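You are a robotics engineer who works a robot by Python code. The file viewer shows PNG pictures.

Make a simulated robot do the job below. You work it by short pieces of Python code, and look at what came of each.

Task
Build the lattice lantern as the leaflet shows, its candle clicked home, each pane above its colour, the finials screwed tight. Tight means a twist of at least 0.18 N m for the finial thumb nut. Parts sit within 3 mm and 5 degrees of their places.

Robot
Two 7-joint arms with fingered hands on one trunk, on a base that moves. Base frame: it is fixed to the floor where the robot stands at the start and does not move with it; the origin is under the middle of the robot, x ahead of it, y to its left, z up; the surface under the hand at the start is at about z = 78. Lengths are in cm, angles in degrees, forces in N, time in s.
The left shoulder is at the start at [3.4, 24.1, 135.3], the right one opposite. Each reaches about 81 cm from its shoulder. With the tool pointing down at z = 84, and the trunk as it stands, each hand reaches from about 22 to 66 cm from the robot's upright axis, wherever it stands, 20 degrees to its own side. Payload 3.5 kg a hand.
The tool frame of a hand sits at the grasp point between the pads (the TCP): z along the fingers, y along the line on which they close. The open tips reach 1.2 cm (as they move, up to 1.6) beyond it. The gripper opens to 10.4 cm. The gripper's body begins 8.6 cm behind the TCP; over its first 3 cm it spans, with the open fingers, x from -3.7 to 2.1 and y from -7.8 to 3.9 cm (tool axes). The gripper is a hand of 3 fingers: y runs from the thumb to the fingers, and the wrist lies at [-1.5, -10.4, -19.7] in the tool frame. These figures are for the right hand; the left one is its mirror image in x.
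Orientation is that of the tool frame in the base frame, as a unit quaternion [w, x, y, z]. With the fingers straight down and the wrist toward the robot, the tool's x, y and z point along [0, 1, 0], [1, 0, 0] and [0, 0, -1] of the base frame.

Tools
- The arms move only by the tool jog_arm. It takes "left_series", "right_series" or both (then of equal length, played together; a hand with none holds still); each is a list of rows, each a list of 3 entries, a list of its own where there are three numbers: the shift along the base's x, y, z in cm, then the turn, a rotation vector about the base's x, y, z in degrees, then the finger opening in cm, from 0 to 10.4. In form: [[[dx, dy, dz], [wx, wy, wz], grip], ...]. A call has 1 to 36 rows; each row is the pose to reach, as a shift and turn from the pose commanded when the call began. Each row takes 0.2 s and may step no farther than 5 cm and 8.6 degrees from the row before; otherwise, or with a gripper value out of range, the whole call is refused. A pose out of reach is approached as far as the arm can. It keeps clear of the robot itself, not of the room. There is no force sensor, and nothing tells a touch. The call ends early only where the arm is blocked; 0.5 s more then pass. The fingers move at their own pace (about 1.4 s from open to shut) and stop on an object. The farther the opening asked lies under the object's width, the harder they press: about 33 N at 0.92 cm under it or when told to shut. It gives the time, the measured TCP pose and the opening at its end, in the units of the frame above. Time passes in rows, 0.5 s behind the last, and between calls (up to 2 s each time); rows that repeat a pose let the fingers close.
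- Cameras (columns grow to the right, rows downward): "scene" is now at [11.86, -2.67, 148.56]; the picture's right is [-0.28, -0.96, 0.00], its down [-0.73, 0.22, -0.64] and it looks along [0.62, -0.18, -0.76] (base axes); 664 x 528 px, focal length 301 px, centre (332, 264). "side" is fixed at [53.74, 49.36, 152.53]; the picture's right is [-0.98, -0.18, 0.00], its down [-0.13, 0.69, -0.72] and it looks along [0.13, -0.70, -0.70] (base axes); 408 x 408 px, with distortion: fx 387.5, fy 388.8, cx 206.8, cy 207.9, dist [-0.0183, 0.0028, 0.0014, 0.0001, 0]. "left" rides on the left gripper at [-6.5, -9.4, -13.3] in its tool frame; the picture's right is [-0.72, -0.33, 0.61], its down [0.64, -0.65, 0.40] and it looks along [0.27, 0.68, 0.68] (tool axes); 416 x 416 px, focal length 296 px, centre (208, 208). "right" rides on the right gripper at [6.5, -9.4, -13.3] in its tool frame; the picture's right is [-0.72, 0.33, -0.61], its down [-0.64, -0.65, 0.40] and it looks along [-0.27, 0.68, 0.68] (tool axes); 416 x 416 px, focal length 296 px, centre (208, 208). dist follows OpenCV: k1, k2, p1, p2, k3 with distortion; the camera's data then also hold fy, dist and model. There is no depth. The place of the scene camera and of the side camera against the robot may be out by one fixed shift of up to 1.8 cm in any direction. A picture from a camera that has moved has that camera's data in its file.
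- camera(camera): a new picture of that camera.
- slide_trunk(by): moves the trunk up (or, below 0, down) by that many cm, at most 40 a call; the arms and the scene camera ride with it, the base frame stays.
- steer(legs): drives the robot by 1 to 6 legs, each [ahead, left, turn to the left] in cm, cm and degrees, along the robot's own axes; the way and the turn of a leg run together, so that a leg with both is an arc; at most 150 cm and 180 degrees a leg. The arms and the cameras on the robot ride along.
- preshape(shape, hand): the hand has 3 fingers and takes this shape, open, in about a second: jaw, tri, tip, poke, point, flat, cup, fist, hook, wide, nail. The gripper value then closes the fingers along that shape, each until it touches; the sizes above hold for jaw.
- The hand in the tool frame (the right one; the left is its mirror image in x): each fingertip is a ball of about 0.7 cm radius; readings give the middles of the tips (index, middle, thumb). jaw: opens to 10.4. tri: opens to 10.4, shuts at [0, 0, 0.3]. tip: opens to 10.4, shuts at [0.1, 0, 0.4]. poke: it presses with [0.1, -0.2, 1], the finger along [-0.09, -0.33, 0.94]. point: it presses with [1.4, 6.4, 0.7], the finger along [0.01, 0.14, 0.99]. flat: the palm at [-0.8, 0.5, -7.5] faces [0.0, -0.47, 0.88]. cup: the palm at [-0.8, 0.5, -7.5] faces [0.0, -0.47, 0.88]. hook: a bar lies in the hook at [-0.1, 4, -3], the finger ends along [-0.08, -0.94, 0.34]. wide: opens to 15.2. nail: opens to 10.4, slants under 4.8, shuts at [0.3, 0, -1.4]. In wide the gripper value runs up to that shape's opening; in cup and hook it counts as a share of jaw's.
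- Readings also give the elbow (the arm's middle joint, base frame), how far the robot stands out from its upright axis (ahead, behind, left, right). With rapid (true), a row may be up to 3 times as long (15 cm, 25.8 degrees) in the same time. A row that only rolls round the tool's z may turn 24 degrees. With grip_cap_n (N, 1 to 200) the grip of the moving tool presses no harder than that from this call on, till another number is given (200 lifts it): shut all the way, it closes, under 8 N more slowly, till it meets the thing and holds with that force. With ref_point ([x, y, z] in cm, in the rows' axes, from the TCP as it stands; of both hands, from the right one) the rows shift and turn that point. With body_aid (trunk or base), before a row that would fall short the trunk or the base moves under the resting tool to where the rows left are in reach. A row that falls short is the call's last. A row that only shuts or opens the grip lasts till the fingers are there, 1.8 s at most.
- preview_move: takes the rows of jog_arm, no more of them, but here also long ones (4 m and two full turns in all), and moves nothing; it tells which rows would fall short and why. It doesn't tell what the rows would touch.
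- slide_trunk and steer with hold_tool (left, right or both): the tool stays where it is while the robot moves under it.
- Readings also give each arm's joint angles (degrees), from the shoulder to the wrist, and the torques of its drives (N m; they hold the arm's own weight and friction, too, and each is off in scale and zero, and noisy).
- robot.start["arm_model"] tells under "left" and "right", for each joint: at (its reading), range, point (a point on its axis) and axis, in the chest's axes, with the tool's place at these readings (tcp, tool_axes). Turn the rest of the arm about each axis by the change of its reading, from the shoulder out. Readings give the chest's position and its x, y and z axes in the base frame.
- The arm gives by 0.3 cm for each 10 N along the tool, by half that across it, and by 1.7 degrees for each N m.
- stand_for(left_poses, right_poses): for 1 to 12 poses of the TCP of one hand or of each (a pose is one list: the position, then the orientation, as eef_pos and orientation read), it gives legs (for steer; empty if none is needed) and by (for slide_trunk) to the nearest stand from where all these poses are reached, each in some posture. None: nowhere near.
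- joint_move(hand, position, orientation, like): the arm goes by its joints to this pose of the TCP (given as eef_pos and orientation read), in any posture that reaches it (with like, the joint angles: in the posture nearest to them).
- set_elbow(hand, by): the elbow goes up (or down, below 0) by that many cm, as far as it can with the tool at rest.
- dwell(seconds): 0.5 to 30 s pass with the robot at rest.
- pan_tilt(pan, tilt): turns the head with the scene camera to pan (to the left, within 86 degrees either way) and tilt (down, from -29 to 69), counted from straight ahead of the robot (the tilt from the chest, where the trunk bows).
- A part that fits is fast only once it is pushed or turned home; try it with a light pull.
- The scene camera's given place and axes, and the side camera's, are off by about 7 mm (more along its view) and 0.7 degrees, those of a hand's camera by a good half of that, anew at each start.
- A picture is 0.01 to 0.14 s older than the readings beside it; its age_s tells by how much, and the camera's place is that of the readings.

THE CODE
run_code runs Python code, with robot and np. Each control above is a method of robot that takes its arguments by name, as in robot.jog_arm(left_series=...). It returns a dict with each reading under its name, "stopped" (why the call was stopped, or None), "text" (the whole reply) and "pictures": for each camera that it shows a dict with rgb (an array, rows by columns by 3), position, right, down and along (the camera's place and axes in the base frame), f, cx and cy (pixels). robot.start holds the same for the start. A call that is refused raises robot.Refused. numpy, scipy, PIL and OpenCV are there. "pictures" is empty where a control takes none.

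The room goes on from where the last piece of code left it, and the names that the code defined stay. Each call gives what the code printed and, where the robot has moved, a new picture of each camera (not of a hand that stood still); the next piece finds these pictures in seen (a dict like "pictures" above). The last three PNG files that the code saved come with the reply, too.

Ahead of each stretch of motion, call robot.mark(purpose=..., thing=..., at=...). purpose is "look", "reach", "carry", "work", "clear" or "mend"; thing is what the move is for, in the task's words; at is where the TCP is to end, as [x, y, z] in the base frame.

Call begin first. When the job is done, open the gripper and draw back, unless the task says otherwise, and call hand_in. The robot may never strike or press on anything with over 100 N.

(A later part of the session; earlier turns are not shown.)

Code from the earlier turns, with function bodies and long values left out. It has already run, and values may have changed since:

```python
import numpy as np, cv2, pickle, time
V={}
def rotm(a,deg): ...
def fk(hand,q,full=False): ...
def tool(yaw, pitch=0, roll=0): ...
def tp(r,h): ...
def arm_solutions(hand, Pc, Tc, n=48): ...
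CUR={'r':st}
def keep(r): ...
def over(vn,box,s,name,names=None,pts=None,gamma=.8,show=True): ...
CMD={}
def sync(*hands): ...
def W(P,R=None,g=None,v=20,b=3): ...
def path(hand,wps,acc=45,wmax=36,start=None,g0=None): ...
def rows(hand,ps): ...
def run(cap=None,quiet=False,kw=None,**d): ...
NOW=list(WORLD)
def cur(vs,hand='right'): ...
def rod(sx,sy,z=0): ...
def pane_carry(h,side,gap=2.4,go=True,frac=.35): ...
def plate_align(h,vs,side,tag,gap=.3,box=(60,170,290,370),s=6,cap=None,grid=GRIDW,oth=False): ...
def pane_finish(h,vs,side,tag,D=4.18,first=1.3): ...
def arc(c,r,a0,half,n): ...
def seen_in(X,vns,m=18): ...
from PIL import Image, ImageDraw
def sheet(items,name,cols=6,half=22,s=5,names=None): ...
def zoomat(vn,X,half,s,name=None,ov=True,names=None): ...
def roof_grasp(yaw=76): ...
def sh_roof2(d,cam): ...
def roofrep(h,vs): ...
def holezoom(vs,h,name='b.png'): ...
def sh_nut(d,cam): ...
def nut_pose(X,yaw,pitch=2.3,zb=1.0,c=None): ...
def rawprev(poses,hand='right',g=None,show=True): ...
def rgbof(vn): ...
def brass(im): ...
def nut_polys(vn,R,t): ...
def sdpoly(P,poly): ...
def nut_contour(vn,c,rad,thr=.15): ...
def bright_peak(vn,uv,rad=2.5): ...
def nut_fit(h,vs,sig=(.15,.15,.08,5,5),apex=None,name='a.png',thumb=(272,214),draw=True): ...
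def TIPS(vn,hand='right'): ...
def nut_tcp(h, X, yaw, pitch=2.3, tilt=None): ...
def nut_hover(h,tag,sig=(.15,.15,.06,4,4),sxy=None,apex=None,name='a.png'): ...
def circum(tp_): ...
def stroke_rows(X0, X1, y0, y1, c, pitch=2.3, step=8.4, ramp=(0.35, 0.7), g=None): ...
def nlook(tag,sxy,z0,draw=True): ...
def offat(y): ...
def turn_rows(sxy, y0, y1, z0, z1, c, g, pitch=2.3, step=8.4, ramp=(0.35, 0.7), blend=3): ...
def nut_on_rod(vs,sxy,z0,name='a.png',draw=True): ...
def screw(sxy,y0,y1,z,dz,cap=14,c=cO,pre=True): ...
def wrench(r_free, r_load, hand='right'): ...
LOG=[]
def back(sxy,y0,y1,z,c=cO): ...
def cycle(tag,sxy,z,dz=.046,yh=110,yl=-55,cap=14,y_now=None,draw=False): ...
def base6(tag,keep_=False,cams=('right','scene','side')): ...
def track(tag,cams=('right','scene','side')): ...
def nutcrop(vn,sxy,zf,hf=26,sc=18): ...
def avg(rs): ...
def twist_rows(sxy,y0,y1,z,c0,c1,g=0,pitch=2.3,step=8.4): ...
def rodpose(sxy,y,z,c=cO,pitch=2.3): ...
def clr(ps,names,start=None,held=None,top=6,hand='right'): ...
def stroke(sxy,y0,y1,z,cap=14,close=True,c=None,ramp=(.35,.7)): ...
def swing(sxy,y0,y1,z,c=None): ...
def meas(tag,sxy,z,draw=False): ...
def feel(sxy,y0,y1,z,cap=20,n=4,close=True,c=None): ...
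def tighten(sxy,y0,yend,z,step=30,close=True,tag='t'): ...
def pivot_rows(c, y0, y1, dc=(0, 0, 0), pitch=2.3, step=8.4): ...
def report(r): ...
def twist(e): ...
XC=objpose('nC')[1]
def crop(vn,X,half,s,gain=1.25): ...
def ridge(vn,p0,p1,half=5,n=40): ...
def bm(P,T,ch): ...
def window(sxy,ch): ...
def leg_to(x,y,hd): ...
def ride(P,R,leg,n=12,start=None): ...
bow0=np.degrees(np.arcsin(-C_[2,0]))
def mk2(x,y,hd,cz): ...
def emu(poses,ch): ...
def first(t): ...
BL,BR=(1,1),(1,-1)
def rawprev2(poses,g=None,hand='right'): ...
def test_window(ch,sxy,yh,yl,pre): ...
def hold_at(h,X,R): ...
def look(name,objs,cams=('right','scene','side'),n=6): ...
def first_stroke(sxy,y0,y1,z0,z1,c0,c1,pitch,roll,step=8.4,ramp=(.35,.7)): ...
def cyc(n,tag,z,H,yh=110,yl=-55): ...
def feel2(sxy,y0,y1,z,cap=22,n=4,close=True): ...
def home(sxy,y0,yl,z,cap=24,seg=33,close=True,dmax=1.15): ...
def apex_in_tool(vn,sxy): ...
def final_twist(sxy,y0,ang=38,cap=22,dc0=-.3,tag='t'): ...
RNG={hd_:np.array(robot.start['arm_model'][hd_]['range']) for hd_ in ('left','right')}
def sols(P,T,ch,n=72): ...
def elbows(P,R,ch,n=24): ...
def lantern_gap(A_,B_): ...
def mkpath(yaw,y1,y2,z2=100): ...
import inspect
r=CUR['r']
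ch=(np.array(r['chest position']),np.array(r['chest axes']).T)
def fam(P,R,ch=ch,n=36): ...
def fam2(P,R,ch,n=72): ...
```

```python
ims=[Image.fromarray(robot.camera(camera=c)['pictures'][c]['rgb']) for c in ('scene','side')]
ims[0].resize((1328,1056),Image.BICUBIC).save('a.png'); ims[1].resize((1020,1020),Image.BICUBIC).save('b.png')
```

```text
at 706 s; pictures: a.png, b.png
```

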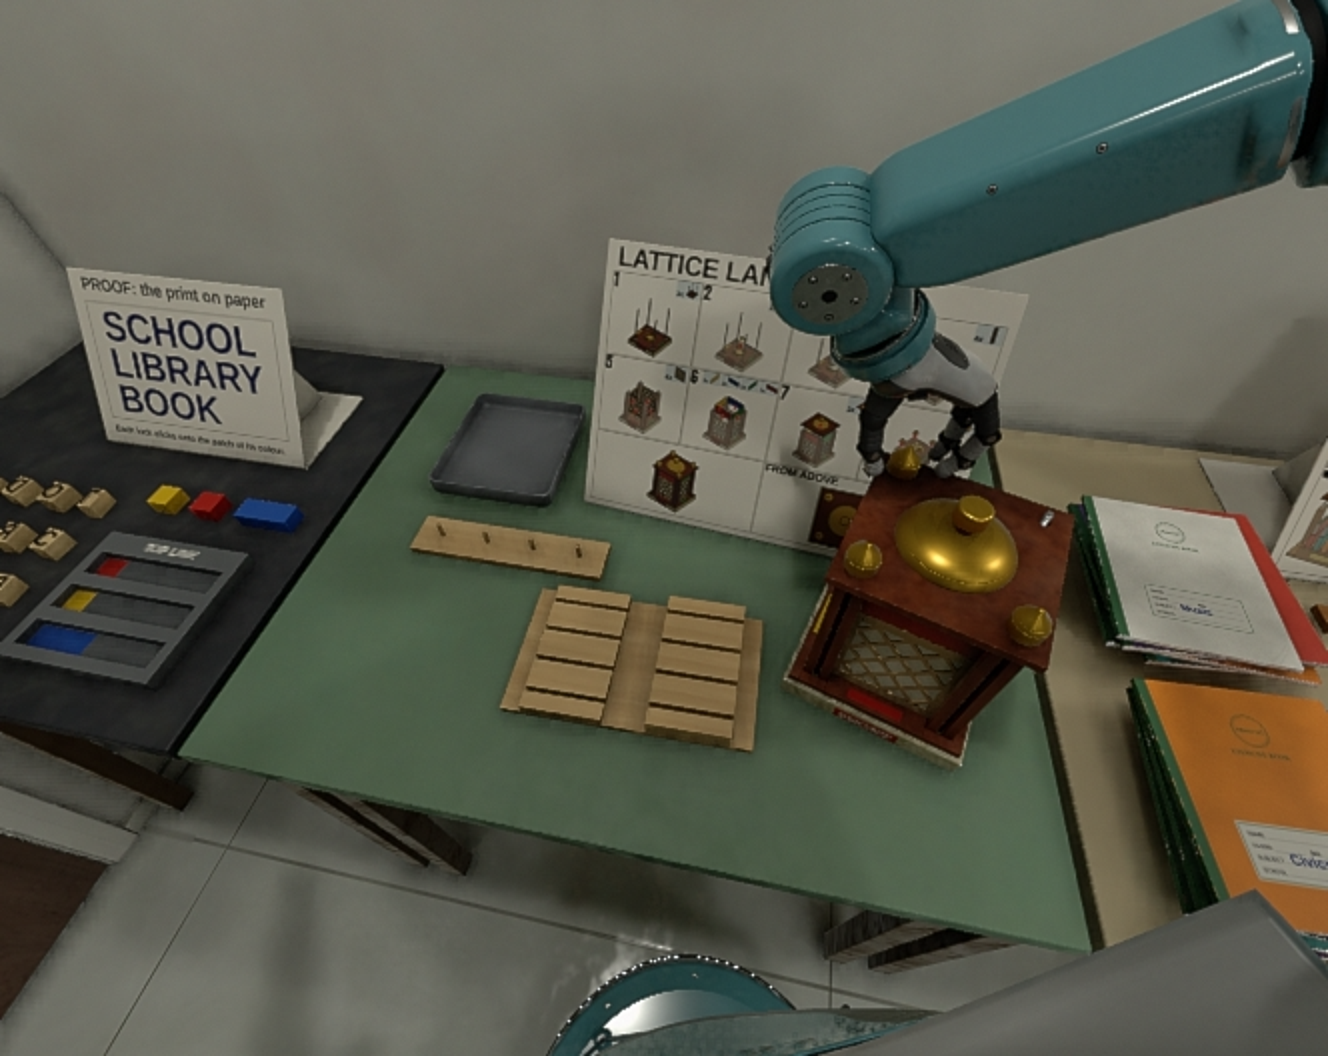

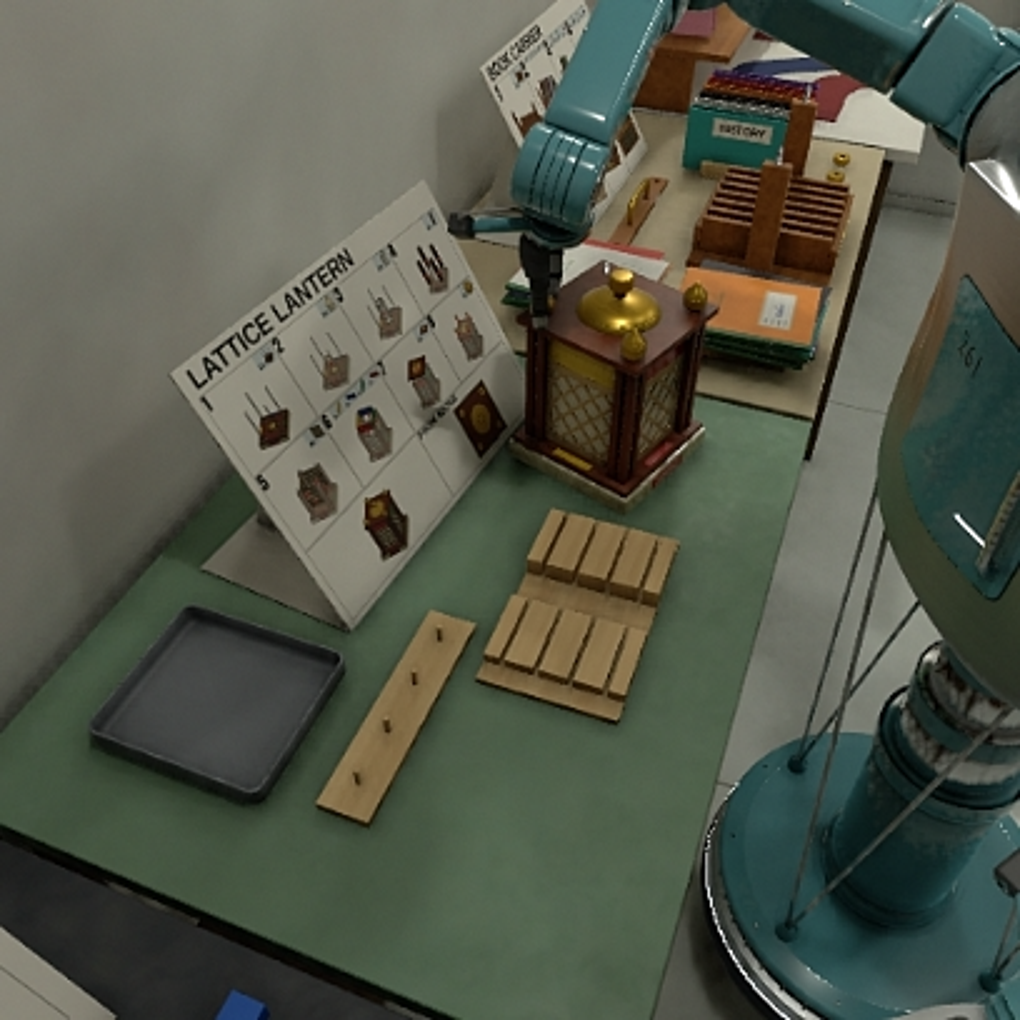

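```python
zs=sorted({(round(e['chest position'][2],0),round(np.linalg.norm(np.array(e['chest position'][:2])-e['robot x, y, heading'][:2]),1),round(np.degrees(np.arccos(e['chest axes'][2][2])),1)) for e in LOG if 'chest position' in e})
print(zs[::max(1,len(zs)//25)],zs[-1], robot.start['chest position'])
def mk3(cz,x=15.08,y=-19.38,hd=16.2):
    off=np.interp(cz,[114.4,121.4,127.3,135.3,150],[6.75,4.1,2.9,1.4,1.4]); b=np.interp(cz,[114.4,121.4,127.3,135.3,150],[bow0,7.0,4.5,2.3,2.3]); Rz_=rotm([0,0,1],hd); return np.array([x,y,0])+Rz_@np.array([off,0,cz]),Rz_@rotm([0,1,0],b)
FR=(-1,-1); print(rod(*FR),rod(*BR))
for cz in (121.4,127,131,135,139,143):
    ch=mk3(cz); print(cz)
    print('  FR',[(y,int(bm(*rodpose(FR,y,16.1),ch))) for y in (130,110,90,70,50,30,10,-10,-30,-50)])
    print('  BR',[(y,int(bm(*rodpose(BR,y,16.2),ch))) for y in (130,110,90,70,50,30,10,-10,-30,-55)])
    print('  C ',[(y,int(bm(*nut_pose(XC,y,c=np.array([-.2,-.1,.38])),ch))) for y in (10,25,40)])
```

```text
[(114.0, np.float64(6.7), np.float64(10.5)), (116.0, np.float64(6.0), np.float64(9.4)), (116.0, np.float64(6.2), np.float64(9.5)), (121.0, np.float64(4.0), np.float64(7.0)), (121.0, np.float64(4.1), np.float64(7.0)), (121.0, np.float64(4.2), np.float64(6.9)), (121.0, np.float64(4.2), np.float64(7.0)), (121.0, np.float64(4.3), np.float64(6.9)), (121.0, np.float64(4.3), np.float64(7.0)), (122.0, np.float64(4.0), np.float64(6.8)), (122.0, np.float64(4.0), np.float64(6.9)), (122.0, np.float64(4.1), np.float64(6.8)), (122.0, np.float64(4.1), np.float64(6.9)), (122.0, np.float64(4.2), np.float64(6.8)), (122.0, np.float64(4.2), np.float64(6.9)), (122.0, np.float64(4.2), np.float64(7.0)), (122.0, np.float64(4.6), np.float64(6.9)), (127.0, np.float64(2.8), np.float64(4.5)), (127.0, np.float64(2.8),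 np.float64(4.6)), (127.0, np.float64(2.9), np.float64(4.5)), (127.0, np.float64(2.9), np.float64(4.6)), (127.0, np.float64(2.9), np.float64(4.7)), (127.0, np.float64(3.0), np.float64(4.5)), (127.0, np.float64(3.0), np.float64(4.6)), (127.0, np.float64(3.0), np.float64(4.7)), (127.0, np.float64(3.1), np.float64(4.6)), (127.0, np.float64(3.1), np.float64(4.7)), (128.0, np.float64(2.7), np.float64(4.4)), (128.0, np.float64(2.8), np.float64(4.5)), (128.0, np.float64(2.9), np.float64(4.5)), (128.0, np.float64(3.0), np.float64(4.5)), (128.0, np.float64(3.0), np.float64(4.6))] (128.0, np.float64(3.0), np.float64(4.6)) [1.47, 0.04, 135.44]
[ 51.24 -41.49  81.11] [ 61.4  -47.05  81.11]
121.4
  FR [(130, 21), (110, 16), (90, 9), (70, 1), (50, -6), (30, -14), (10, -19), (-10, -22), (-30, -19), (-50, -13)]
  BR [(130, 26), (110, 34), (90, 37), (70, 28), (50, 18), (30, 10), (10, 3), (-10, 0), (-30, 0), (-55, 6)]
  C  [(10, 52), (25, 44), (40, 33)]
127
  FR [(130, 26), (110, 20), (90, 14), (70, 6), (50, -1), (30, -8), (10, -13), (-10, -15), (-30, -12), (-50, -7)]
  BR [(130, 32), (110, 38), (90, 41), (70, 32), (50, 23), (30, 14), (10, 8), (-10, 5), (-30, 6), (-55, 12)]
  C  [(10, 37), (25, 27), (40, 10)]
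131
  FR [(130, 30), (110, 25), (90, 18), (70, 11), (50, 3), (30, -2), (10, -7), (-10, -8), (-30, -6), (-50, -1)]
  BR [(130, 34), (110, 40), (90, 46), (70, 37), (50, 27), (30, 19), (10, 13), (-10, 10), (-30, 11), (-55, 16)]
  C  [(10, 21), (25, 5), (40, -99)]
135
  FR [(130, 36), (110, 31), (90, 24), (70, 16), (50, 9), (30, 3), (10, 0), (-10, -1), (-30, 0), (-50, 5)]
  BR [(130, 35), (110, 41), (90, 51), (70, 42), (50, 33), (30, 25), (10, 19), (-10, 16), (-30, 17), (-55, 22)]
  C  [(10, -99), (25, -99), (40, -99)]
139
  FR [(130, 41), (110, 36), (90, 29), (70, 22), (50, 15), (30, 10), (10, 6), (-10, 5), (-30, 7), (-50, 11)]
  BR [(130, 36), (110, 44), (90, 52), (70, 47), (50, 38), (30, 30), (10, 24), (-10, 21), (-30, 22), (-55, 25)]
  C  [(10, -99), (25, -99), (40, -99)]
143
  FR [(130, 48), (110, 42), (90, 36), (70, 29), (50, 22), (30, 17), (10, 13), (-10, 12), (-30, 14), (-50, 18)]
  BR [(130, 38), (110, 44), (90, 54), (70, 54), (50, 44), (30, 36), (10, 31), (-10, 28), (-30, 29), (-55, 27)]
  C  [(10, -99), (25, -99), (40, -99)]
at 706 s; pictures: none, as the robot has not moved
```

```python
for e in LOG:
    if 'right_joint angles' in e and (504<e['time']<537 or e['time']>700 or 385<e['time']<397):
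        P,R=tp(e,'right'); print(e['time'],'yaw %.0f'%np.degrees(np.arctan2(R[1,1],R[0,1])),'J6',e['right_joint angles'][5],'w',e['right_width'],np.round(twist(e),2),circum(e['right_fingertips'])[0].round(2),e['right_fingertips'][2][0],e['right_joint torques'][4:])
```

```text
385.9 yaw 5 J6 -18.2 w 3.41 [ 0.06 -0.24] [-0.28  0.09] -0.03 [-0.23, -0.02, -0.12]
387.6 yaw 5 J6 -18.3 w 1.69 [-0.02 -1.94] [-0.22 -0.21] 0.07 [-0.24, -0.29, -0.27]
388.9 yaw -15 J6 -39.8 w 1.42 [ 0.2  -6.45] [-0.31 -0.22] -0.52 [-0.32, -1.55, -0.23]
389.4 yaw -15 J6 -39.7 w 1.4 [ 0.15 -5.57] [-0.33 -0.16] -0.48 [-0.26, -1.28, -0.25]
389.9 yaw -15 J6 -39.7 w 1.39 [ 0.21 -4.98] [-0.33 -0.2 ] -0.23 [-0.23, -1.19, -0.18]
391.2 yaw -15 J6 -39.8 w 3.53 [ 0.   -0.06] [-0.1   0.03] -0.15 [-0.47, -0.05, -0.15]
391.7 yaw -15 J6 -39.8 w 3.53 [-0. -0.] [-0.28  0.  ] -0.07 [-0.51, -0.05, -0.15]
393.2 yaw -15 J6 -39.8 w 1.67 [-0.01 -2.69] [-0.25 -0.07] 0.01 [-0.75, -0.75, -0.23]
394.6 yaw -47 J6 -88.6 w 1.22 [ 0.39 -9.72] [-0.72 -0.09] -0.79 [-0.51, -2.44, -0.18]
396.4 yaw -48 J6 -89.2 w 4.05 [-0.02 -0.01] [-0.54  0.02] -0.04 [-0.76, -0.04, -0.16]
396.9 yaw -48 J6 -89.2 w 4.13 [-0.05  0.07] [-0.54  0.02] -0.04 [-0.79, -0.01, -0.18]
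504.7 yaw 110 J6 -89.3 w 3.26 [0.   0.01] [-0.35  0.04] -0.03 [0.56, -0.77, -0.13]
507.8 yaw 69 J6 -82.8 w 1.45 [ 0.07 -1.35] [-0.08 -0.18] -0.05 [-0.18, 0.2, -0.19]
509.4 yaw 27 J6 -63.5 w 1.48 [ 0.05 -3.54] [-0.14 -0.26] 0.06 [-0.51, 0.56, -0.27]
511.0 yaw -14 J6 -60.4 w 1.48 [ 0.06 -4.14] [-0.17 -0.33] 0.01 [-1.08, 0.47, -0.25]
512.6 yaw -55 J6 -89.1 w 1.52 [ 0.16 -3.17] [-0.19 -0.31] -0.22 [-1.45, -0.26, -0.11]
516.9 yaw 30 J6 -65.6 w 3.06 [-0.05 -0.01] [-0.46  0.11] -0.01 [0.93, 0.95, -0.16]
518.5 yaw 30 J6 -65.6 w 1.73 [0.1  1.01] [ 0.05 -0.07] 0.06 [0.82, 0.56, 0.0]
519.6 yaw 0 J6 -57.6 w 1.62 [0.03 2.26] [ 0.03 -0.06] 0.06 [0.5, 1.09, -0.01]
520.7 yaw -30 J6 -69.9 w 1.48 [0.13 2.47] [ 0.13 -0.14] -0.45 [-0.45, 1.39, 0.1]
521.7 yaw -55 J6 -89.3 w 0.79 [0.05 8.67] [0.17 0.3 ] -0.35 [-0.93, 2.44, 0.27]
523.2 yaw -55 J6 -89.3 w 4.06 [-0.02 -0.46] [-0.24  0.02] 0.01 [-0.71, 0.26, -0.17]
525.7 yaw 5 J6 -56.5 w 3.31 [-0.07 -0.15] [-0.64  0.11] 0.0 [0.07, 0.83, -0.2]
527.5 yaw 5 J6 -56.4 w 1.13 [-0.04 -3.11] [-0.38 -0.18] 0.08 [-0.61, 0.25, -0.32]
528.8 yaw -28 J6 -67.8 w 0.98 [ 0.2  -7.77] [-0.74 -0.13] -0.79 [-1.72, -0.65, -0.28]
530.3 yaw -28 J6 -68.0 w 3.96 [ 0.02 -0.34] [-0.43  0.02] 0.02 [-0.44, 0.5, -0.14]
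532.8 yaw -28 J6 -67.7 w 1.13 [-0.03  3.09] [-0.11 -0.24] -0.27 [0.3, 0.84, -0.06]
534.1 yaw -61 J6 -92.7 w 1.0 [0.25 0.03] [-0.38 -0.37] -1.23 [-0.51, 0.07, 0.05]
534.8 yaw -61 J6 -92.7 w 1.01 [ 0.01 11.31] [ 0.1  -0.51] -0.71 [0.82, 2.49, 0.27]
536.3 yaw -61 J6 -93.0 w 4.22 [-0.06 -0.23] [-0.11 -0.02] -0.11 [-0.72, 0.25, -0.2]
700.9 yaw -28 J6 -80.2 w 3.27 [-0.09 -0.16] [-0.64  0.15] -0.02 [-0.97, -0.56, -0.21]
702.5 yaw -28 J6 -80.1 w 1.37 [ 0.02 -0.36] [-0.1  -0.29] 0.01 [-0.44, -0.29, -0.15]
703.8 yaw -61 J6 -92.4 w 0.84 [ 0.17 -3.09] [-0.46 -0.19] -0.43 [0.07, -1.26, -0.11]
704.5 yaw -83 J6 -98.4 w 0.72 [ 0.4  -5.86] [-0.52 -0.08] -0.77 [0.95, -1.73, -0.01]
706.0 yaw -83 J6 -98.6 w 3.82 [-0.05  0.67] [-0.1  -0.03] -0.05 [-0.45, -0.54, -0.16]
at 706 s; pictures: none, as the robot has not moved
```

```python
def lines_(t,n=4): print('   '+'\n   '.join(s[:260] for s in t.split('\n')[:n]))
P0,R0=CMD['right']; cP=np.array([-.2,-.1,.38])
for cz in (127,129,131):
  ch=mk3(cz); dz=cz-121.4
  for yh,yl in((125,70),(110,55)):
    for yc in (10,25):
        Pg,Rg=nut_pose(XC,yc,c=cP); Pf,Rf=rodpose(FR,yh,16.1); Pf2,Rf2=rodpose(FR,yl,16.1)
        ps=[(P0+[0,0,dz],R0),((P0+Pf)/2+[0,0,dz],tool((yh-83)/2,2.3)),(Pf+[0,0,4],Rf),(Pf,Rf),(Pf2,Rf2),(Pf2+[0,0,5],Rf2),(np.array([62,-53,103.]),tool((yl+yc)/2,2.3)),(np.array([75,-57.5,96.]),Rg),(Pg+[0,0,4],Rg),(Pg,Rg),(Pg+[0,0,5],Rg),(np.array([73,-56,101.]),tool(50,2.3)),rodpose(BR,112,17.6)]+[rodpose(BR,y,16.3) for y in (112,30,-55,30,110,30,-55)]
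        print(cz,yh,yl,yc); lines_(rawprev2(emu(ps,ch)),2)
```

```text
127 125 70 10
   right hand would fall short: row 2, 9, 10, 11, 12 (row 2: joint 4 at its end (1 is at the shoulder); short by 1.9 cm and 20.0 degrees; another posture of the arm reaches the last pose; with body_aid the robot looks for a place from which the rows are in reach)
   right fingertips at the last pose, as now bent (base frame): [[63.8, -49.1, 91.2], [62.2, -50.1, 91.3], [59.9, -44.8, 91.2]]
127 125 70 25
   right hand would fall short: row 2, 9, 10, 11, 12 (row 2: joint 4 at its end (1 is at the shoulder); short by 1.9 cm and 20.0 degrees; another posture of the arm reaches the last pose; with body_aid the robot looks for a place from which the rows are in reach)
   right fingertips at the last pose, as now bent (base frame): [[63.8, -49.1, 91.2], [62.2, -50.1, 91.3], [59.9, -44.8, 91.2]]
127 110 55 10
   right hand would fall short: row 2, 3, 6 (row 2: joint 4 at its end (1 is at the shoulder); short by 1.9 cm and 21.0 degrees; another posture of the arm reaches the last pose; with body_aid the robot looks for a place from which the rows are in reach)
   right fingertips at the last pose, as now bent (base frame): [[63.8, -49.1, 91.2], [62.2, -50.1, 91.3], [59.9, -44.8, 91.2]]
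127 110 55 25
   right hand would fall short: row 2, 3, 6 (row 2: joint 4 at its end (1 is at the shoulder); short by 1.9 cm and 21.0 degrees; another posture of the arm reaches the last pose; with body_aid the robot looks for a place from which the rows are in reach)
   right fingertips at the last pose, as now bent (base frame): [[63.8, -49.1, 91.2], [62.2, -50.1, 91.3], [59.9, -44.8, 91.2]]
129 125 70 10
   right hand would fall short: row 9, 10, 11, 12, 16, 17, 20 (row 9: joint 1 at its end (1 is at the shoulder); short by 8.9 cm and 0.0 degrees; another posture of the arm reaches the last pose; with body_aid the robot looks for a place from which the rows are i
   right fingertips at the last pose, as now bent (base frame): [[63.7, -49.1, 88.8], [62.2, -50.1, 88.9], [59.9, -44.9, 88.8]]
129 125 70 25
   every row is in reach
   right fingertips at the last pose, as now bent (base frame): [[63.7, -49.1, 88.8], [62.2, -50.1, 88.9], [59.9, -44.9, 88.8]]
129 110 55 10
   right hand would fall short: row 2, 3 (row 2: joint 4 at its end (1 is at the shoulder); short by 1.6 cm and 16.0 degrees; another posture of the arm reaches the last pose; with body_aid the robot looks for a place from which the rows are in reach)
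   right fingertips at the last pose, as now bent (base frame): [[63.7, -49.1, 88.8], [62.2, -50.1, 88.9], [59.9, -44.9, 88.8]]
129 110 55 25
   right hand would fall short: row 2, 3, 9, 10, 11, 12 (row 2: joint 4 at its end (1 is at the shoulder); short by 1.6 cm and 16.0 degrees; another posture of the arm reaches the last pose; with body_aid the robot looks for a place from which the rows are in rea
   right fingertips at the last pose, as now bent (base frame): [[63.7, -49.1, 88.8], [62.2, -50.1, 88.9], [59.9, -44.9, 88.8]]
131 125 70 10
   right hand would fall short: row 9, 10, 11, 12 (row 9: joint 1 at its end (1 is at the shoulder); short by 11.4 cm and 0.0 degrees; another posture of the arm reaches the last pose; with body_aid the robot looks for a place from which the rows are in reach)
   right fingertips at the last pose, as now bent (base frame): [[63.7, -49.1, 86.5], [62.2, -50.1, 86.6], [59.8, -44.9, 86.5]]
131 125 70 25
   every row is in reach
   right fingertips at the last pose, as now bent (base frame): [[63.7, -49.1, 86.5], [62.2, -50.1, 86.6], [59.8, -44.9, 86.5]]
131 110 55 10
   right hand would fall short: row 2 (row 2: joint 4 at its end (1 is at the shoulder); short by 0.9 cm and 8.0 degrees; another posture of the arm reaches the last pose; with body_aid the robot looks for a place from which the rows are in reach)
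   right fingertips at the last pose, as now bent (base frame): [[63.7, -49.1, 86.5], [62.2, -50.1, 86.6], [59.8, -44.9, 86.5]]
131 110 55 25
   right hand would fall short: row 2 (row 2: joint 4 at its end (1 is at the shoulder); short by 0.9 cm and 8.0 degrees; another posture of the arm reaches the last pose; with body_aid the robot looks for a place from which the rows are in reach)
   right fingertips at the last pose, as now bent (base frame): [[63.7, -49.1, 86.5], [62.2, -50.1, 86.6], [59.8, -44.9, 86.5]]
at 706 s; pictures: scene, side
```

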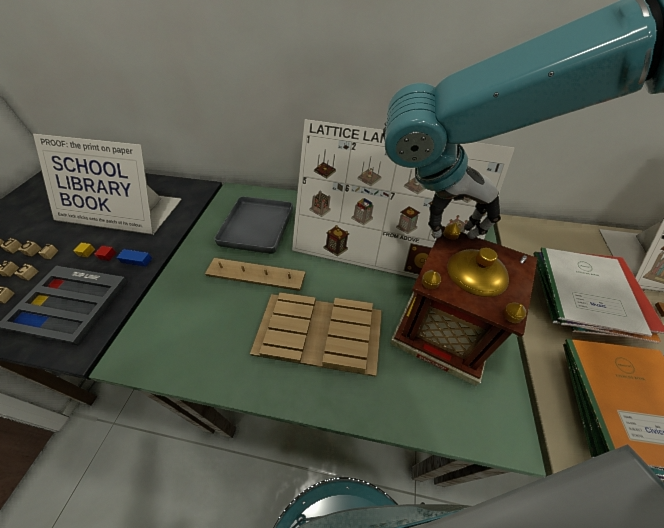

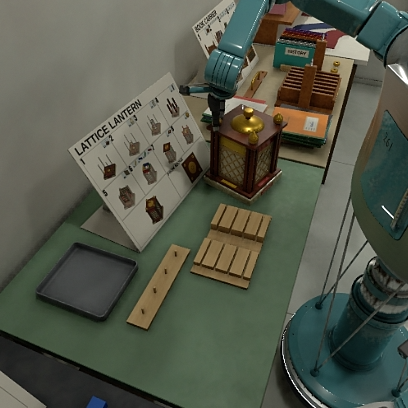

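```python
_rows0=rows
def rows(hand,ps):
    rw=_rows0(hand,ps); last=np.zeros(3); o=[]
    for d_,w,g in rw:
        w=np.array(w,float); a_=np.linalg.norm(w)
        if a_>1e-6:
            w2=w/a_*(a_-360)
            if np.linalg.norm(w2-last)<np.linalg.norm(w-last): w=w2
        last=w; o.append([d_,[float(x) for x in w],g])
    return o
P0,R0=CMD['right']
robot.mark(purpose='clear',thing='finial',at=[float(x) for x in (P0+[0,0,8.5]).round(1)])
r=keep(robot.slide_trunk(by=8.5)); print(r['stopped']); sync('left','right')
for k in ('right_eef_pos','right_joint angles','right_elbow','chest position','chest axes','left_eef_pos'): print(k,r[k])
print(CMD['right'])
```

```text
None
right_eef_pos [67.32, -37.01, 106.93]
right_joint angles [-61.6, 146.8, 48.3, 100.3, 91.1, -96.9, 157.7]
right_elbow [53.52, -48.56, 138.84]
chest position [17.03, -18.83, 129.9]
chest axes [[0.9578, 0.2797, -0.0655], [-0.2803, 0.9599, 0.0], [0.0629, 0.0184, 0.9979]]
left_eef_pos [42.26, 34.73, 102.78]
(array([ 67.32, -37.01, 106.93]), array([[ 0.99,  0.12,  0.01],
       [ 0.12, -0.99, -0.04],
       [ 0.01,  0.04, -1.  ]]))
at 708 s; pictures: scene, right, left, side
```

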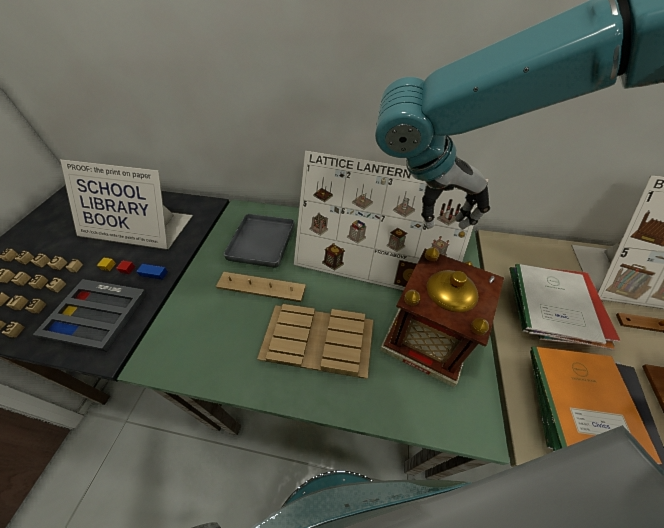

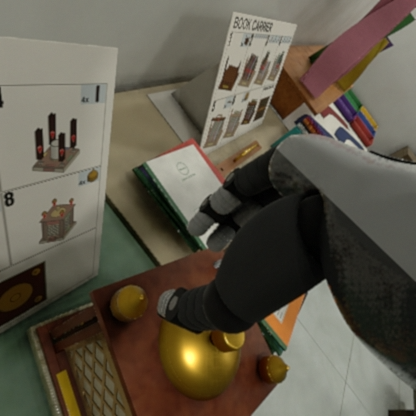

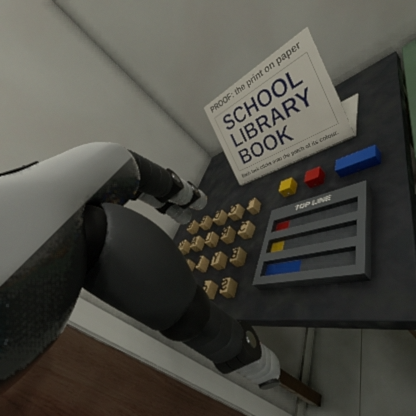

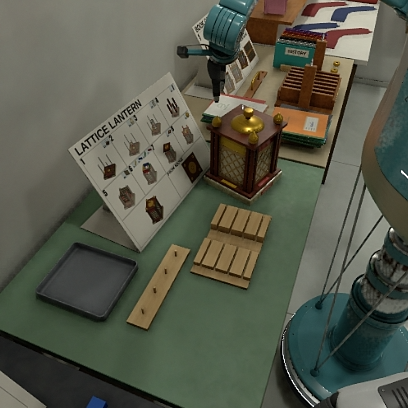

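```python
vs,d=track('up0')
P0,R0=CMD['right']; ss=lambda x:(lambda u:u*u*(3-2*u))(np.clip(x,0,1))
def toFR(yh,f0=.3,g=3.9,hz=2.8):
    Pf,Rf=rodpose(FR,yh,16.1); Ph=Pf+[0,0,hz]; st=np.r_[.35,.7,np.ones(int(np.ceil((yh+83)/8.4-2.3))),.7,.4,.2]; fr=np.cumsum(st)/st.sum(); o=[]
    for i,f in enumerate(fr):
        u=(i+1)/len(fr); s=ss((u-f0)/(.95-f0)); P=P0+(Ph-P0)*s; P[2]=P0[2]+(Ph[2]-P0[2])*ss((u-.66)/.34); o.append((P,tool(-83+(yh+83)*f,2.3),g))
    return o
for f0 in(.2,.3,.4):
    ps=toFR(125,f0); print(f0,len(ps),first(robot.preview_move(right_series=rows('right',ps))['text'])); clr(ps,NOW)
ps=toFR(125,.3)
for yc in (10,18,25,32):
    Pg,Rg=nut_pose(XC,yc,c=cP); Pf,Rf=rodpose(FR,125,16.1); Pf2,Rf2=rodpose(FR,70,16.1)
    q=[p[:2] for p in ps[1::2]]+[(Pf,Rf),(Pf2,Rf2),(Pf2+[0,0,5],Rf2),(np.array([62,-53,103.]),tool((70+yc)/2,2.3)),(np.array([75,-57.5,96.]),Rg),(Pg+[0,0,4],Rg),(Pg,Rg),(Pg+[0,0,5],Rg),(np.array([73,-56,101.]),tool(50,2.3)),rodpose(BR,112,17.6)]+[rodpose(BR,y,16.3) for y in (112,30,-55,30,110,30,-55)]
    print(yc,len(q)); lines_(rawprev2(q),1)
```

```text
fine right [ 67.42 -37.17 107.1 ] -cmd [ 0.1  -0.16  0.17] [-0.01 -0.03 -0.02]
  lantern [ 59.1  -39.19 -28.72] shift [0.01 0.   0.07] true-cmd [ 0.03 -0.14  0.09]
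0.2 28 every row is in reach
clear: [('NB', (1.5, 'thumb', 28)), ('base', (2.71, 'thumb', 28)), ('RF', (3.07, 'thumb', 28)), ('Q_FR', (3.95, 'thumb', 28)), ('PR', (4.2, 'thumb', 28)), ('PF', (4.64, 'fing', 28))]
0.3 28 every row is in reach
clear: [('NB', (1.5, 'thumb', 28)), ('base', (2.71, 'thumb', 28)), ('RF', (3.07, 'thumb', 28)), ('Q_FR', (3.95, 'thumb', 28)), ('PR', (4.2, 'thumb', 28)), ('PF', (4.64, 'fing', 28))]
0.4 28 every row is in reach
clear: [('NB', (1.5, 'thumb', 28)), ('base', (2.71, 'thumb', 28)), ('RF', (3.07, 'thumb', 28)), ('Q_FR', (3.95, 'thumb', 28)), ('PR', (4.2, 'thumb', 28)), ('PF', (4.64, 'fing', 28))]
10 31
   right hand would fall short: row 20, 21, 22, 23 (row 20: joint 1 at its end (1 is at the shoulder); short by 8.7 cm and 0.0 degrees; another posture of the arm reaches the last pose; with body_aid the robot looks for a place from which the rows are in reach)
18 31
   right hand would fall short: row 20, 21, 22, 23 (row 20: joint 1, 5 at its end (1 is at the shoulder); short by 10.3 cm and 0.0 degrees; another posture of the arm reaches the last pose; with body_aid the robot looks for a place from which the rows are in reac
25 31
   every row is in reach
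32 31
   every row is in reach
at 708 s; pictures: scene, side
```

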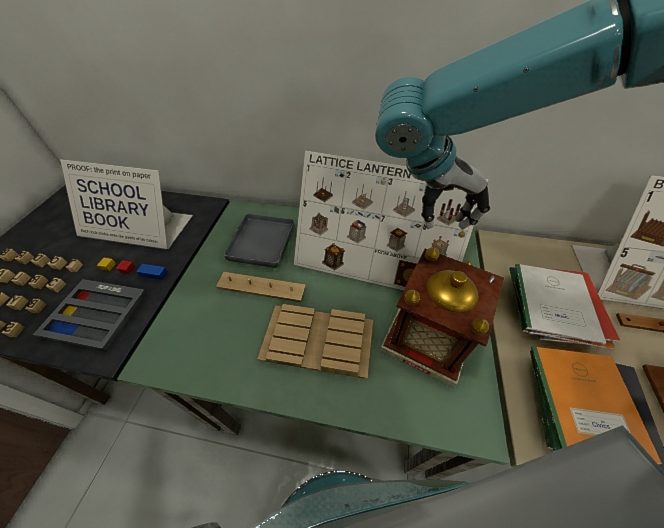

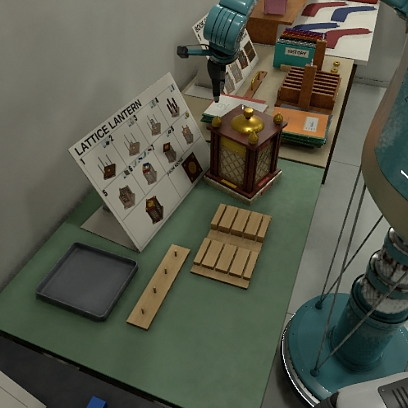

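```python
SXY=FR; ps=toFR(125,.28)
robot.mark(purpose='reach',thing='finial',at=[float(x) for x in rodpose(FR,125,16.1)[0].round(1)])
r=run(right=ps,quiet=True); print(r['stopped'],r['right_eef_pos'],r['right_joint angles'],r['right_elbow'],r['chest position'])
vs,d=track('hB2'); Pt,Rt=cur(vs); print('rod in tool',(Rt.T@(rod(*FR,17.1)-Pt)).round(2)); print(apex_in_tool(vs[0],FR))
over(vs[0],(108,108,358,358),4,'a.png')
```

```text
None [50.92, -41.51, 101.32] [-38.4, 105.0, 15.8, 117.1, 134.0, -57.9, -98.2] [41.32, -67.01, 134.52] [17.04, -18.81, 130.01]
fine right [ 51.04 -41.53 101.47] -cmd [ 0.06 -0.11  0.12] [0.12 0.25 0.16]
  lantern [ 59.1  -39.19 -28.72] shift [0.02 0.02 0.25] true-cmd [-0.1  -0.19  0.15]
rod in tool [-0.37 -0.26  3.28]
(array([183. , 273.9]), array([-0.28, -0.41,  3.33]))
at 714 s; pictures: scene, right, side, a.png
```

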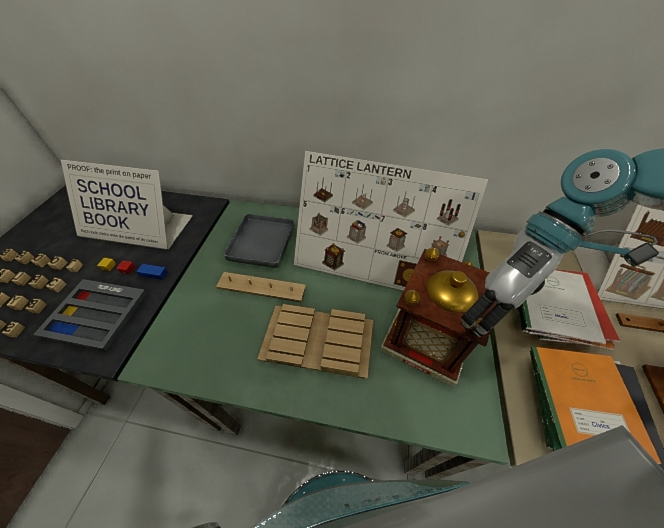

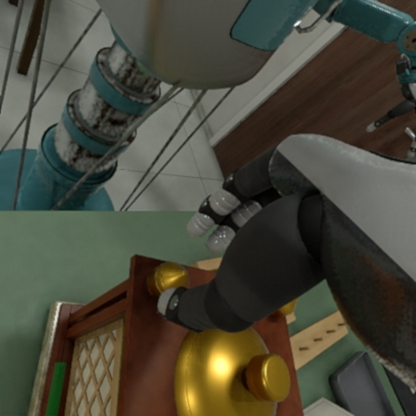

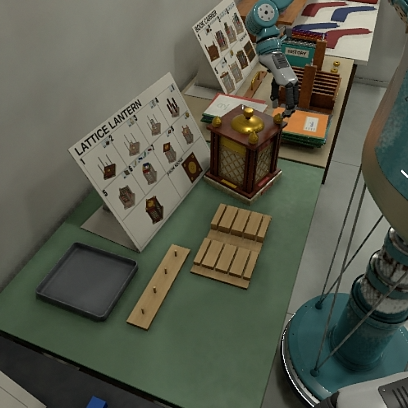

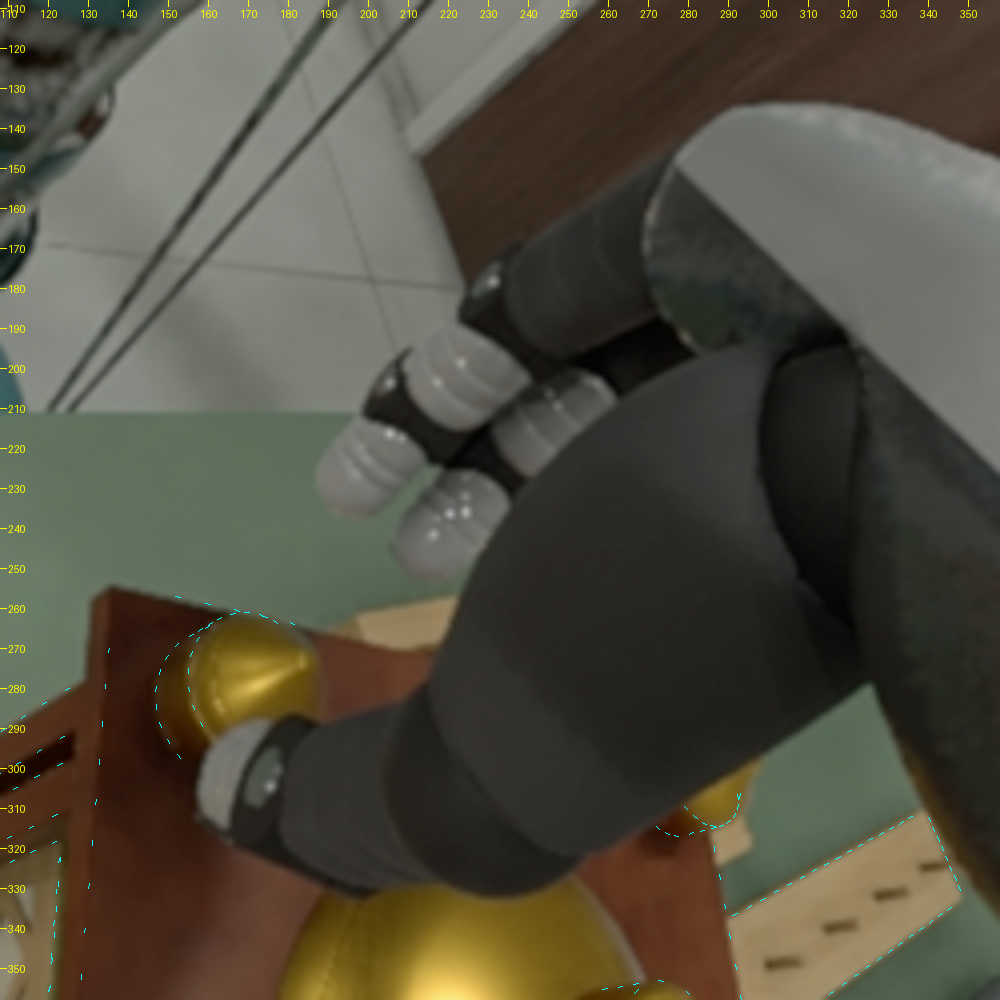

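```python
P0,R0=CMD['right']; Pd=P0+R0@[-.16,0,0]+[0,0,-2.97]
r=run(right=path('right',[W(Pd,R0,3.3,v=8)]),quiet=True); print(r['stopped'],r['right_eef_pos'],r['right_joint angles'],np.round(twist(r),2))
vs,d=track('hB3'); Pt,Rt=cur(vs); print('rod in tool',(Rt.T@(rod(*FR,17.05)-Pt)).round(2)); print(apex_in_tool(vs[0],FR))
nutcrop(vs[0],FR,16.04).save('a.png')
ps=pivot_rows([-.2,-.12,.33],125,70,dc=(-.05,0,0)); print(first(robot.preview_move(right_series=rows('right',ps))['text']))
```

```text
None [51.02, -41.44, 98.5] [-47.4, 107.9, 18.4, 114.7, 135.5, -52.8, -102.7] [ 0.01 -0.44]
fine right [ 51.18 -41.57  98.42] -cmd [ 0.07 -0.25  0.04] [-0.04  0.18  0.17]
  lantern [ 59.1  -39.19 -28.72] shift [0.01 0.02 0.24] true-cmd [-0.09 -0.26  0.15]
rod in tool [-0.24 -0.06  0.37]
(array([210.4, 256.7]), array([-0.06, -0.32,  0.35]))
every row is in reach
at 716 s; pictures: scene, right, side, a.png
```

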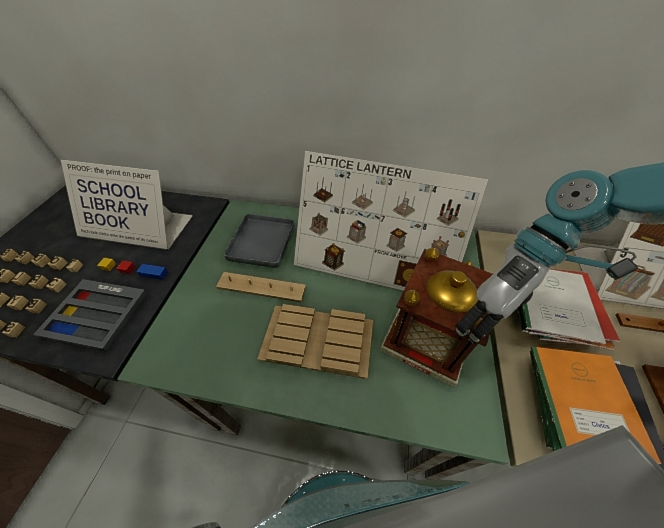

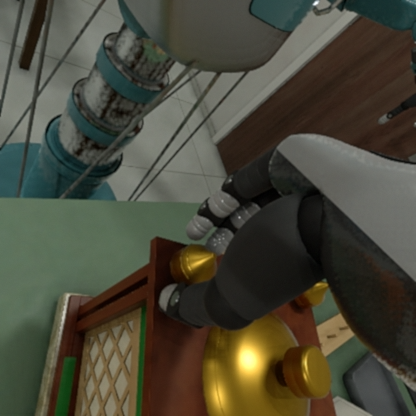

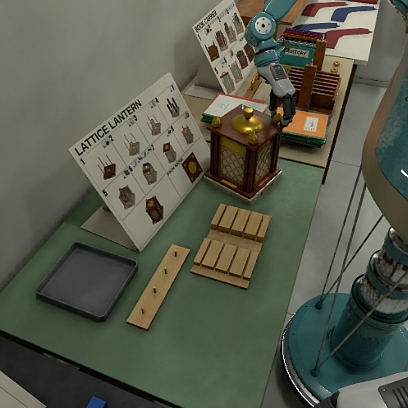

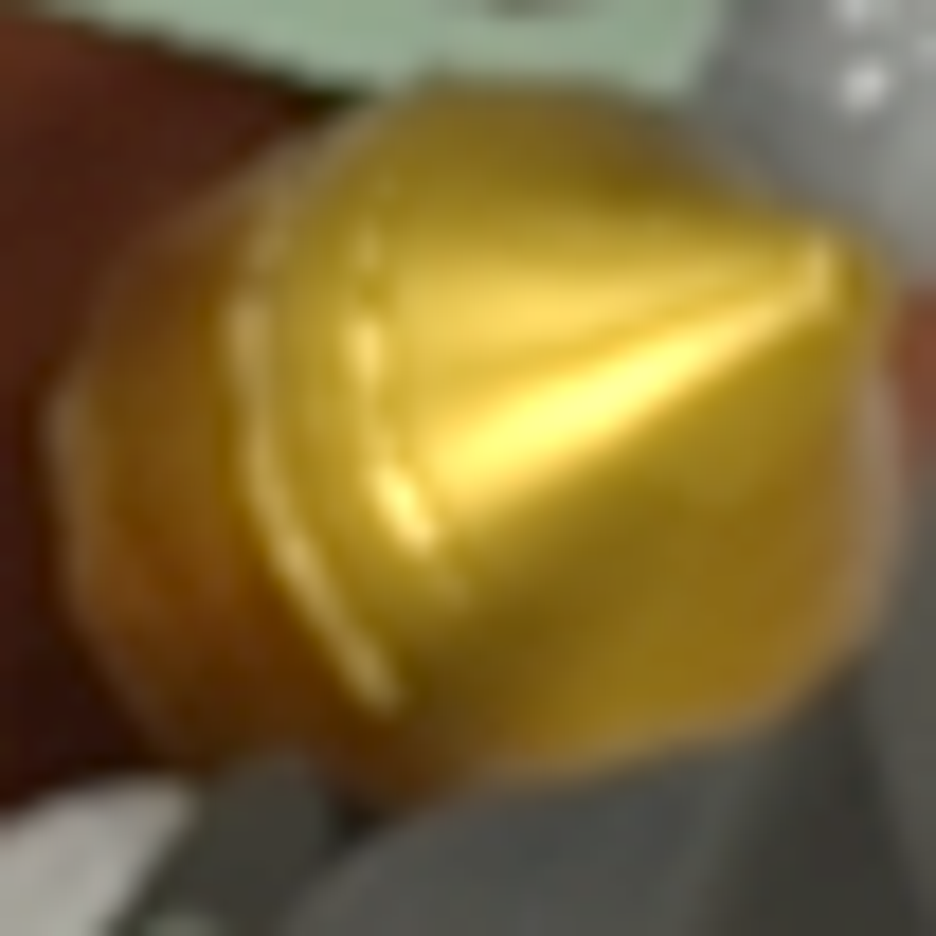

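```python
P0,R0=CMD['right']; Pc=P0+R0@[.05,0,0]
robot.mark(purpose='work',thing='finial',at=[float(x) for x in Pc.round(1)])
r=run(right=[(Pc,R0,0),(Pc,R0,0)],cap=200,quiet=True); report(r); print(r['right_width'],np.round(twist(r),2),r['right_joint angles'])
```

```text
t 717.0 centre [-0.57 -0.19] [[0.36, 0.8, 0.48], [-1.1, 1.06, 0.33], [0.21, -1.31, 0.25]] lag [ 0.49  0.12 -0.01] 0.17 [7.45, 6.13, 6.15, -0.08, 0.4, 1.71, -0.42] None
0.78 [ 0.09 -8.58] [-47.3, 107.6, 18.2, 114.9, 135.4, -53.0, -102.6]
at 717 s; pictures: scene, right, side
```

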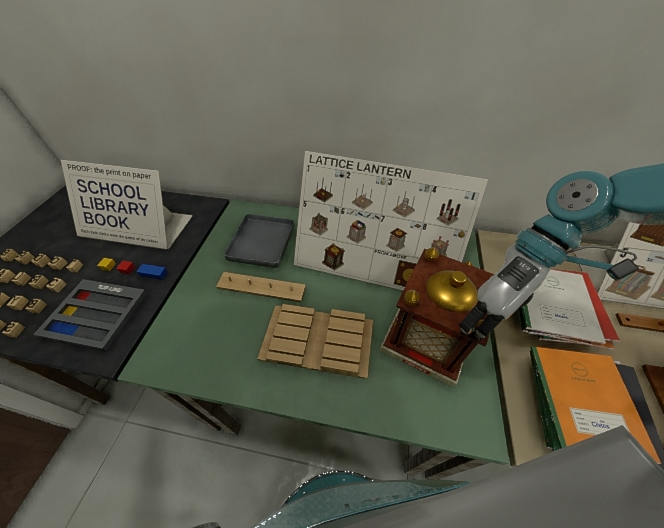

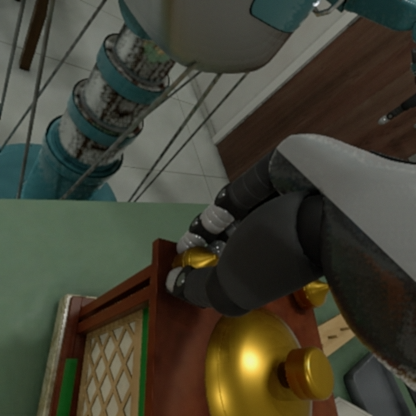

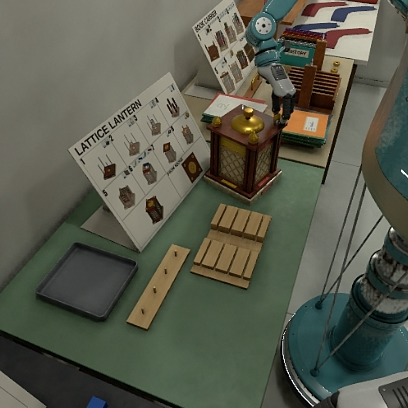

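```python
vs,d=track('hB4'); Pt,Rt=cur(vs); print('rod in tool',(Rt.T@(rod(*FR,17.05)-Pt)).round(2)); print(apex_in_tool(vs[0],FR))
crop(vs[0],rod(*FR,17.3),50,9).save('a.png')
print([k for k in V if V[k]['cam']=='right'][-14:])
```

```text
fine right [ 50.61 -41.6   98.43] -cmd [-0.46 -0.25  0.05] [-0.    0.69  0.26]
  lantern [ 59.15 -39.1  -29.  ] shift [ 0.05  0.09 -0.28] true-cmd [-0.6  -0.32 -0.01]
rod in tool [-0.84 -0.22  0.19]
(array([221.6, 263.9]), array([-0.81, -0.36,  0.19]))
['n3s_right', 'n3t_right', 'n3u_right', 'n3v_right', 'n3w_right', 'n3x_right', 'n3y_right', 'n3z_right', 'n3A_right', 'n3B_right', 'up0_right', 'hB2_right', 'hB3_right', 'hB4_right']
at 717 s; pictures: a.png
```

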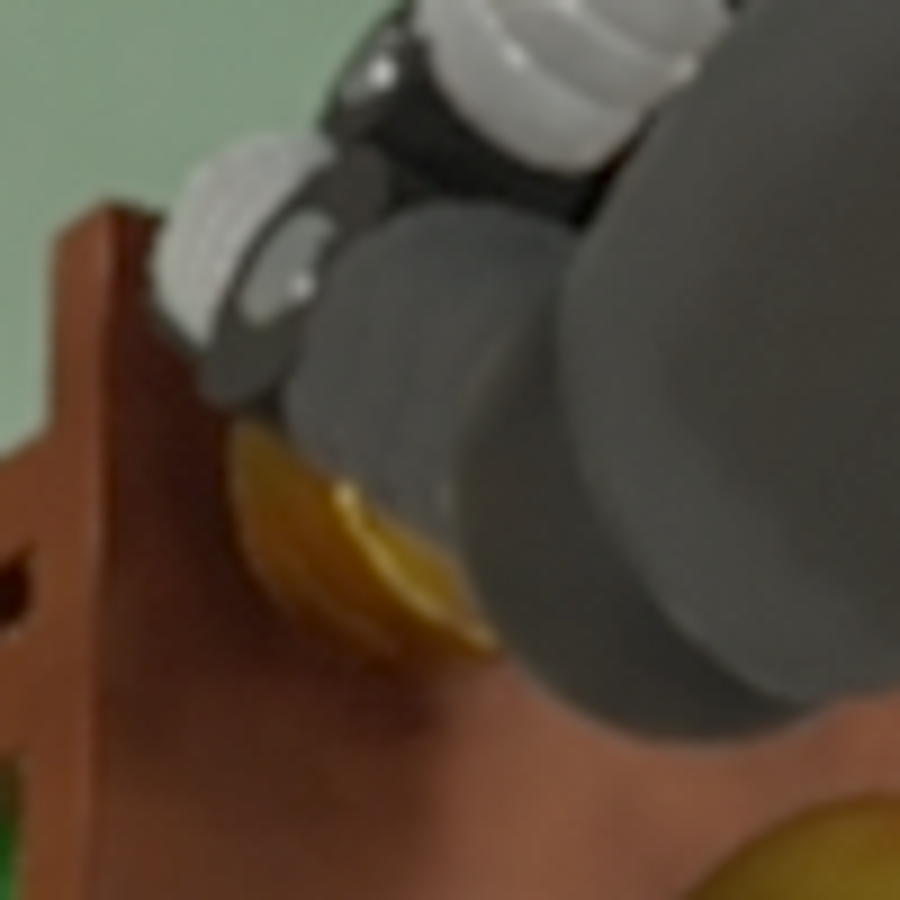

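```python
P0,R0=CMD['right']; Pc=P0+R0@[-.2,0,0]
robot.mark(purpose='mend',thing='finial',at=[float(x) for x in Pc.round(1)])
r=run(right=[(P0,R0,3.4),(P0,R0,3.4),(Pc,R0,3.4)],quiet=True); report(r); print(r['right_width'],np.round(twist(r),2))
vs,d=track('hB5'); Pt,Rt=cur(vs); print('rod in tool',(Rt.T@(rod(*FR,17.05)-Pt)).round(2)); print(apex_in_tool(vs[0],FR))
def fixcrop(vn,b=(165,225,245,305),s=8):
    return Image.fromarray((np.clip(rgbof(vn)/255*1.4,0,1)**.7*255).astype(np.uint8)).crop(b).resize(((b[2]-b[0])*s,(b[3]-b[1])*s),Image.BICUBIC)
ks=['n3w_right','n3x_right','n3y_right','n3z_right','n3A_right','n3B_right','hB3_right','hB5_right']
S_=Image.new('RGB',(4*480,2*480))
for i,k in enumerate(ks):
    im=fixcrop(k,s=6); dr=ImageDraw.Draw(im); dr.text((4,4),k); dr.line([(0,(256-225)*6),(480,(256-225)*6)],fill=(0,255,255)); dr.line([((210-165)*6,0),((210-165)*6,480)],fill=(0,255,255)); S_.paste(im,(480*(i%4),480*(i//4)))
S_.save('a.png'); print(V['n3A_right'].keys())
```

```text
t 719.1 centre [-0.36 -0.02] [[0.61, 2.34, 0.39], [-1.1, 2.42, 0.44], [0.01, -2.55, 0.31]] lag [ 0.2   0.1  -0.13] 0.06 [6.35, 6.31, 4.55, 0.79, 0.42, -0.11, -0.18] None
3.55 [-0.01 -0.65]
fine right [ 51.26 -41.59  98.51] -cmd [ 0.02 -0.35  0.13] [0.06 0.15 0.21]
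  lantern [ 59.15 -39.1  -29.  ] shift [0.   0.   0.12] true-cmd [-0.18 -0.29  0.15]
rod in tool [-0.28 -0.    0.37]
(array([211.2, 256.4]), array([-0.1 , -0.27,  0.36]))
dict_keys(['position', 'right', 'down', 'along', 'f', 'cx', 'cy', 'age_s', 'rgb', 'cam', 'r', 'fine', 'sp'])
at 719 s; pictures: scene, right, side, a.png
```

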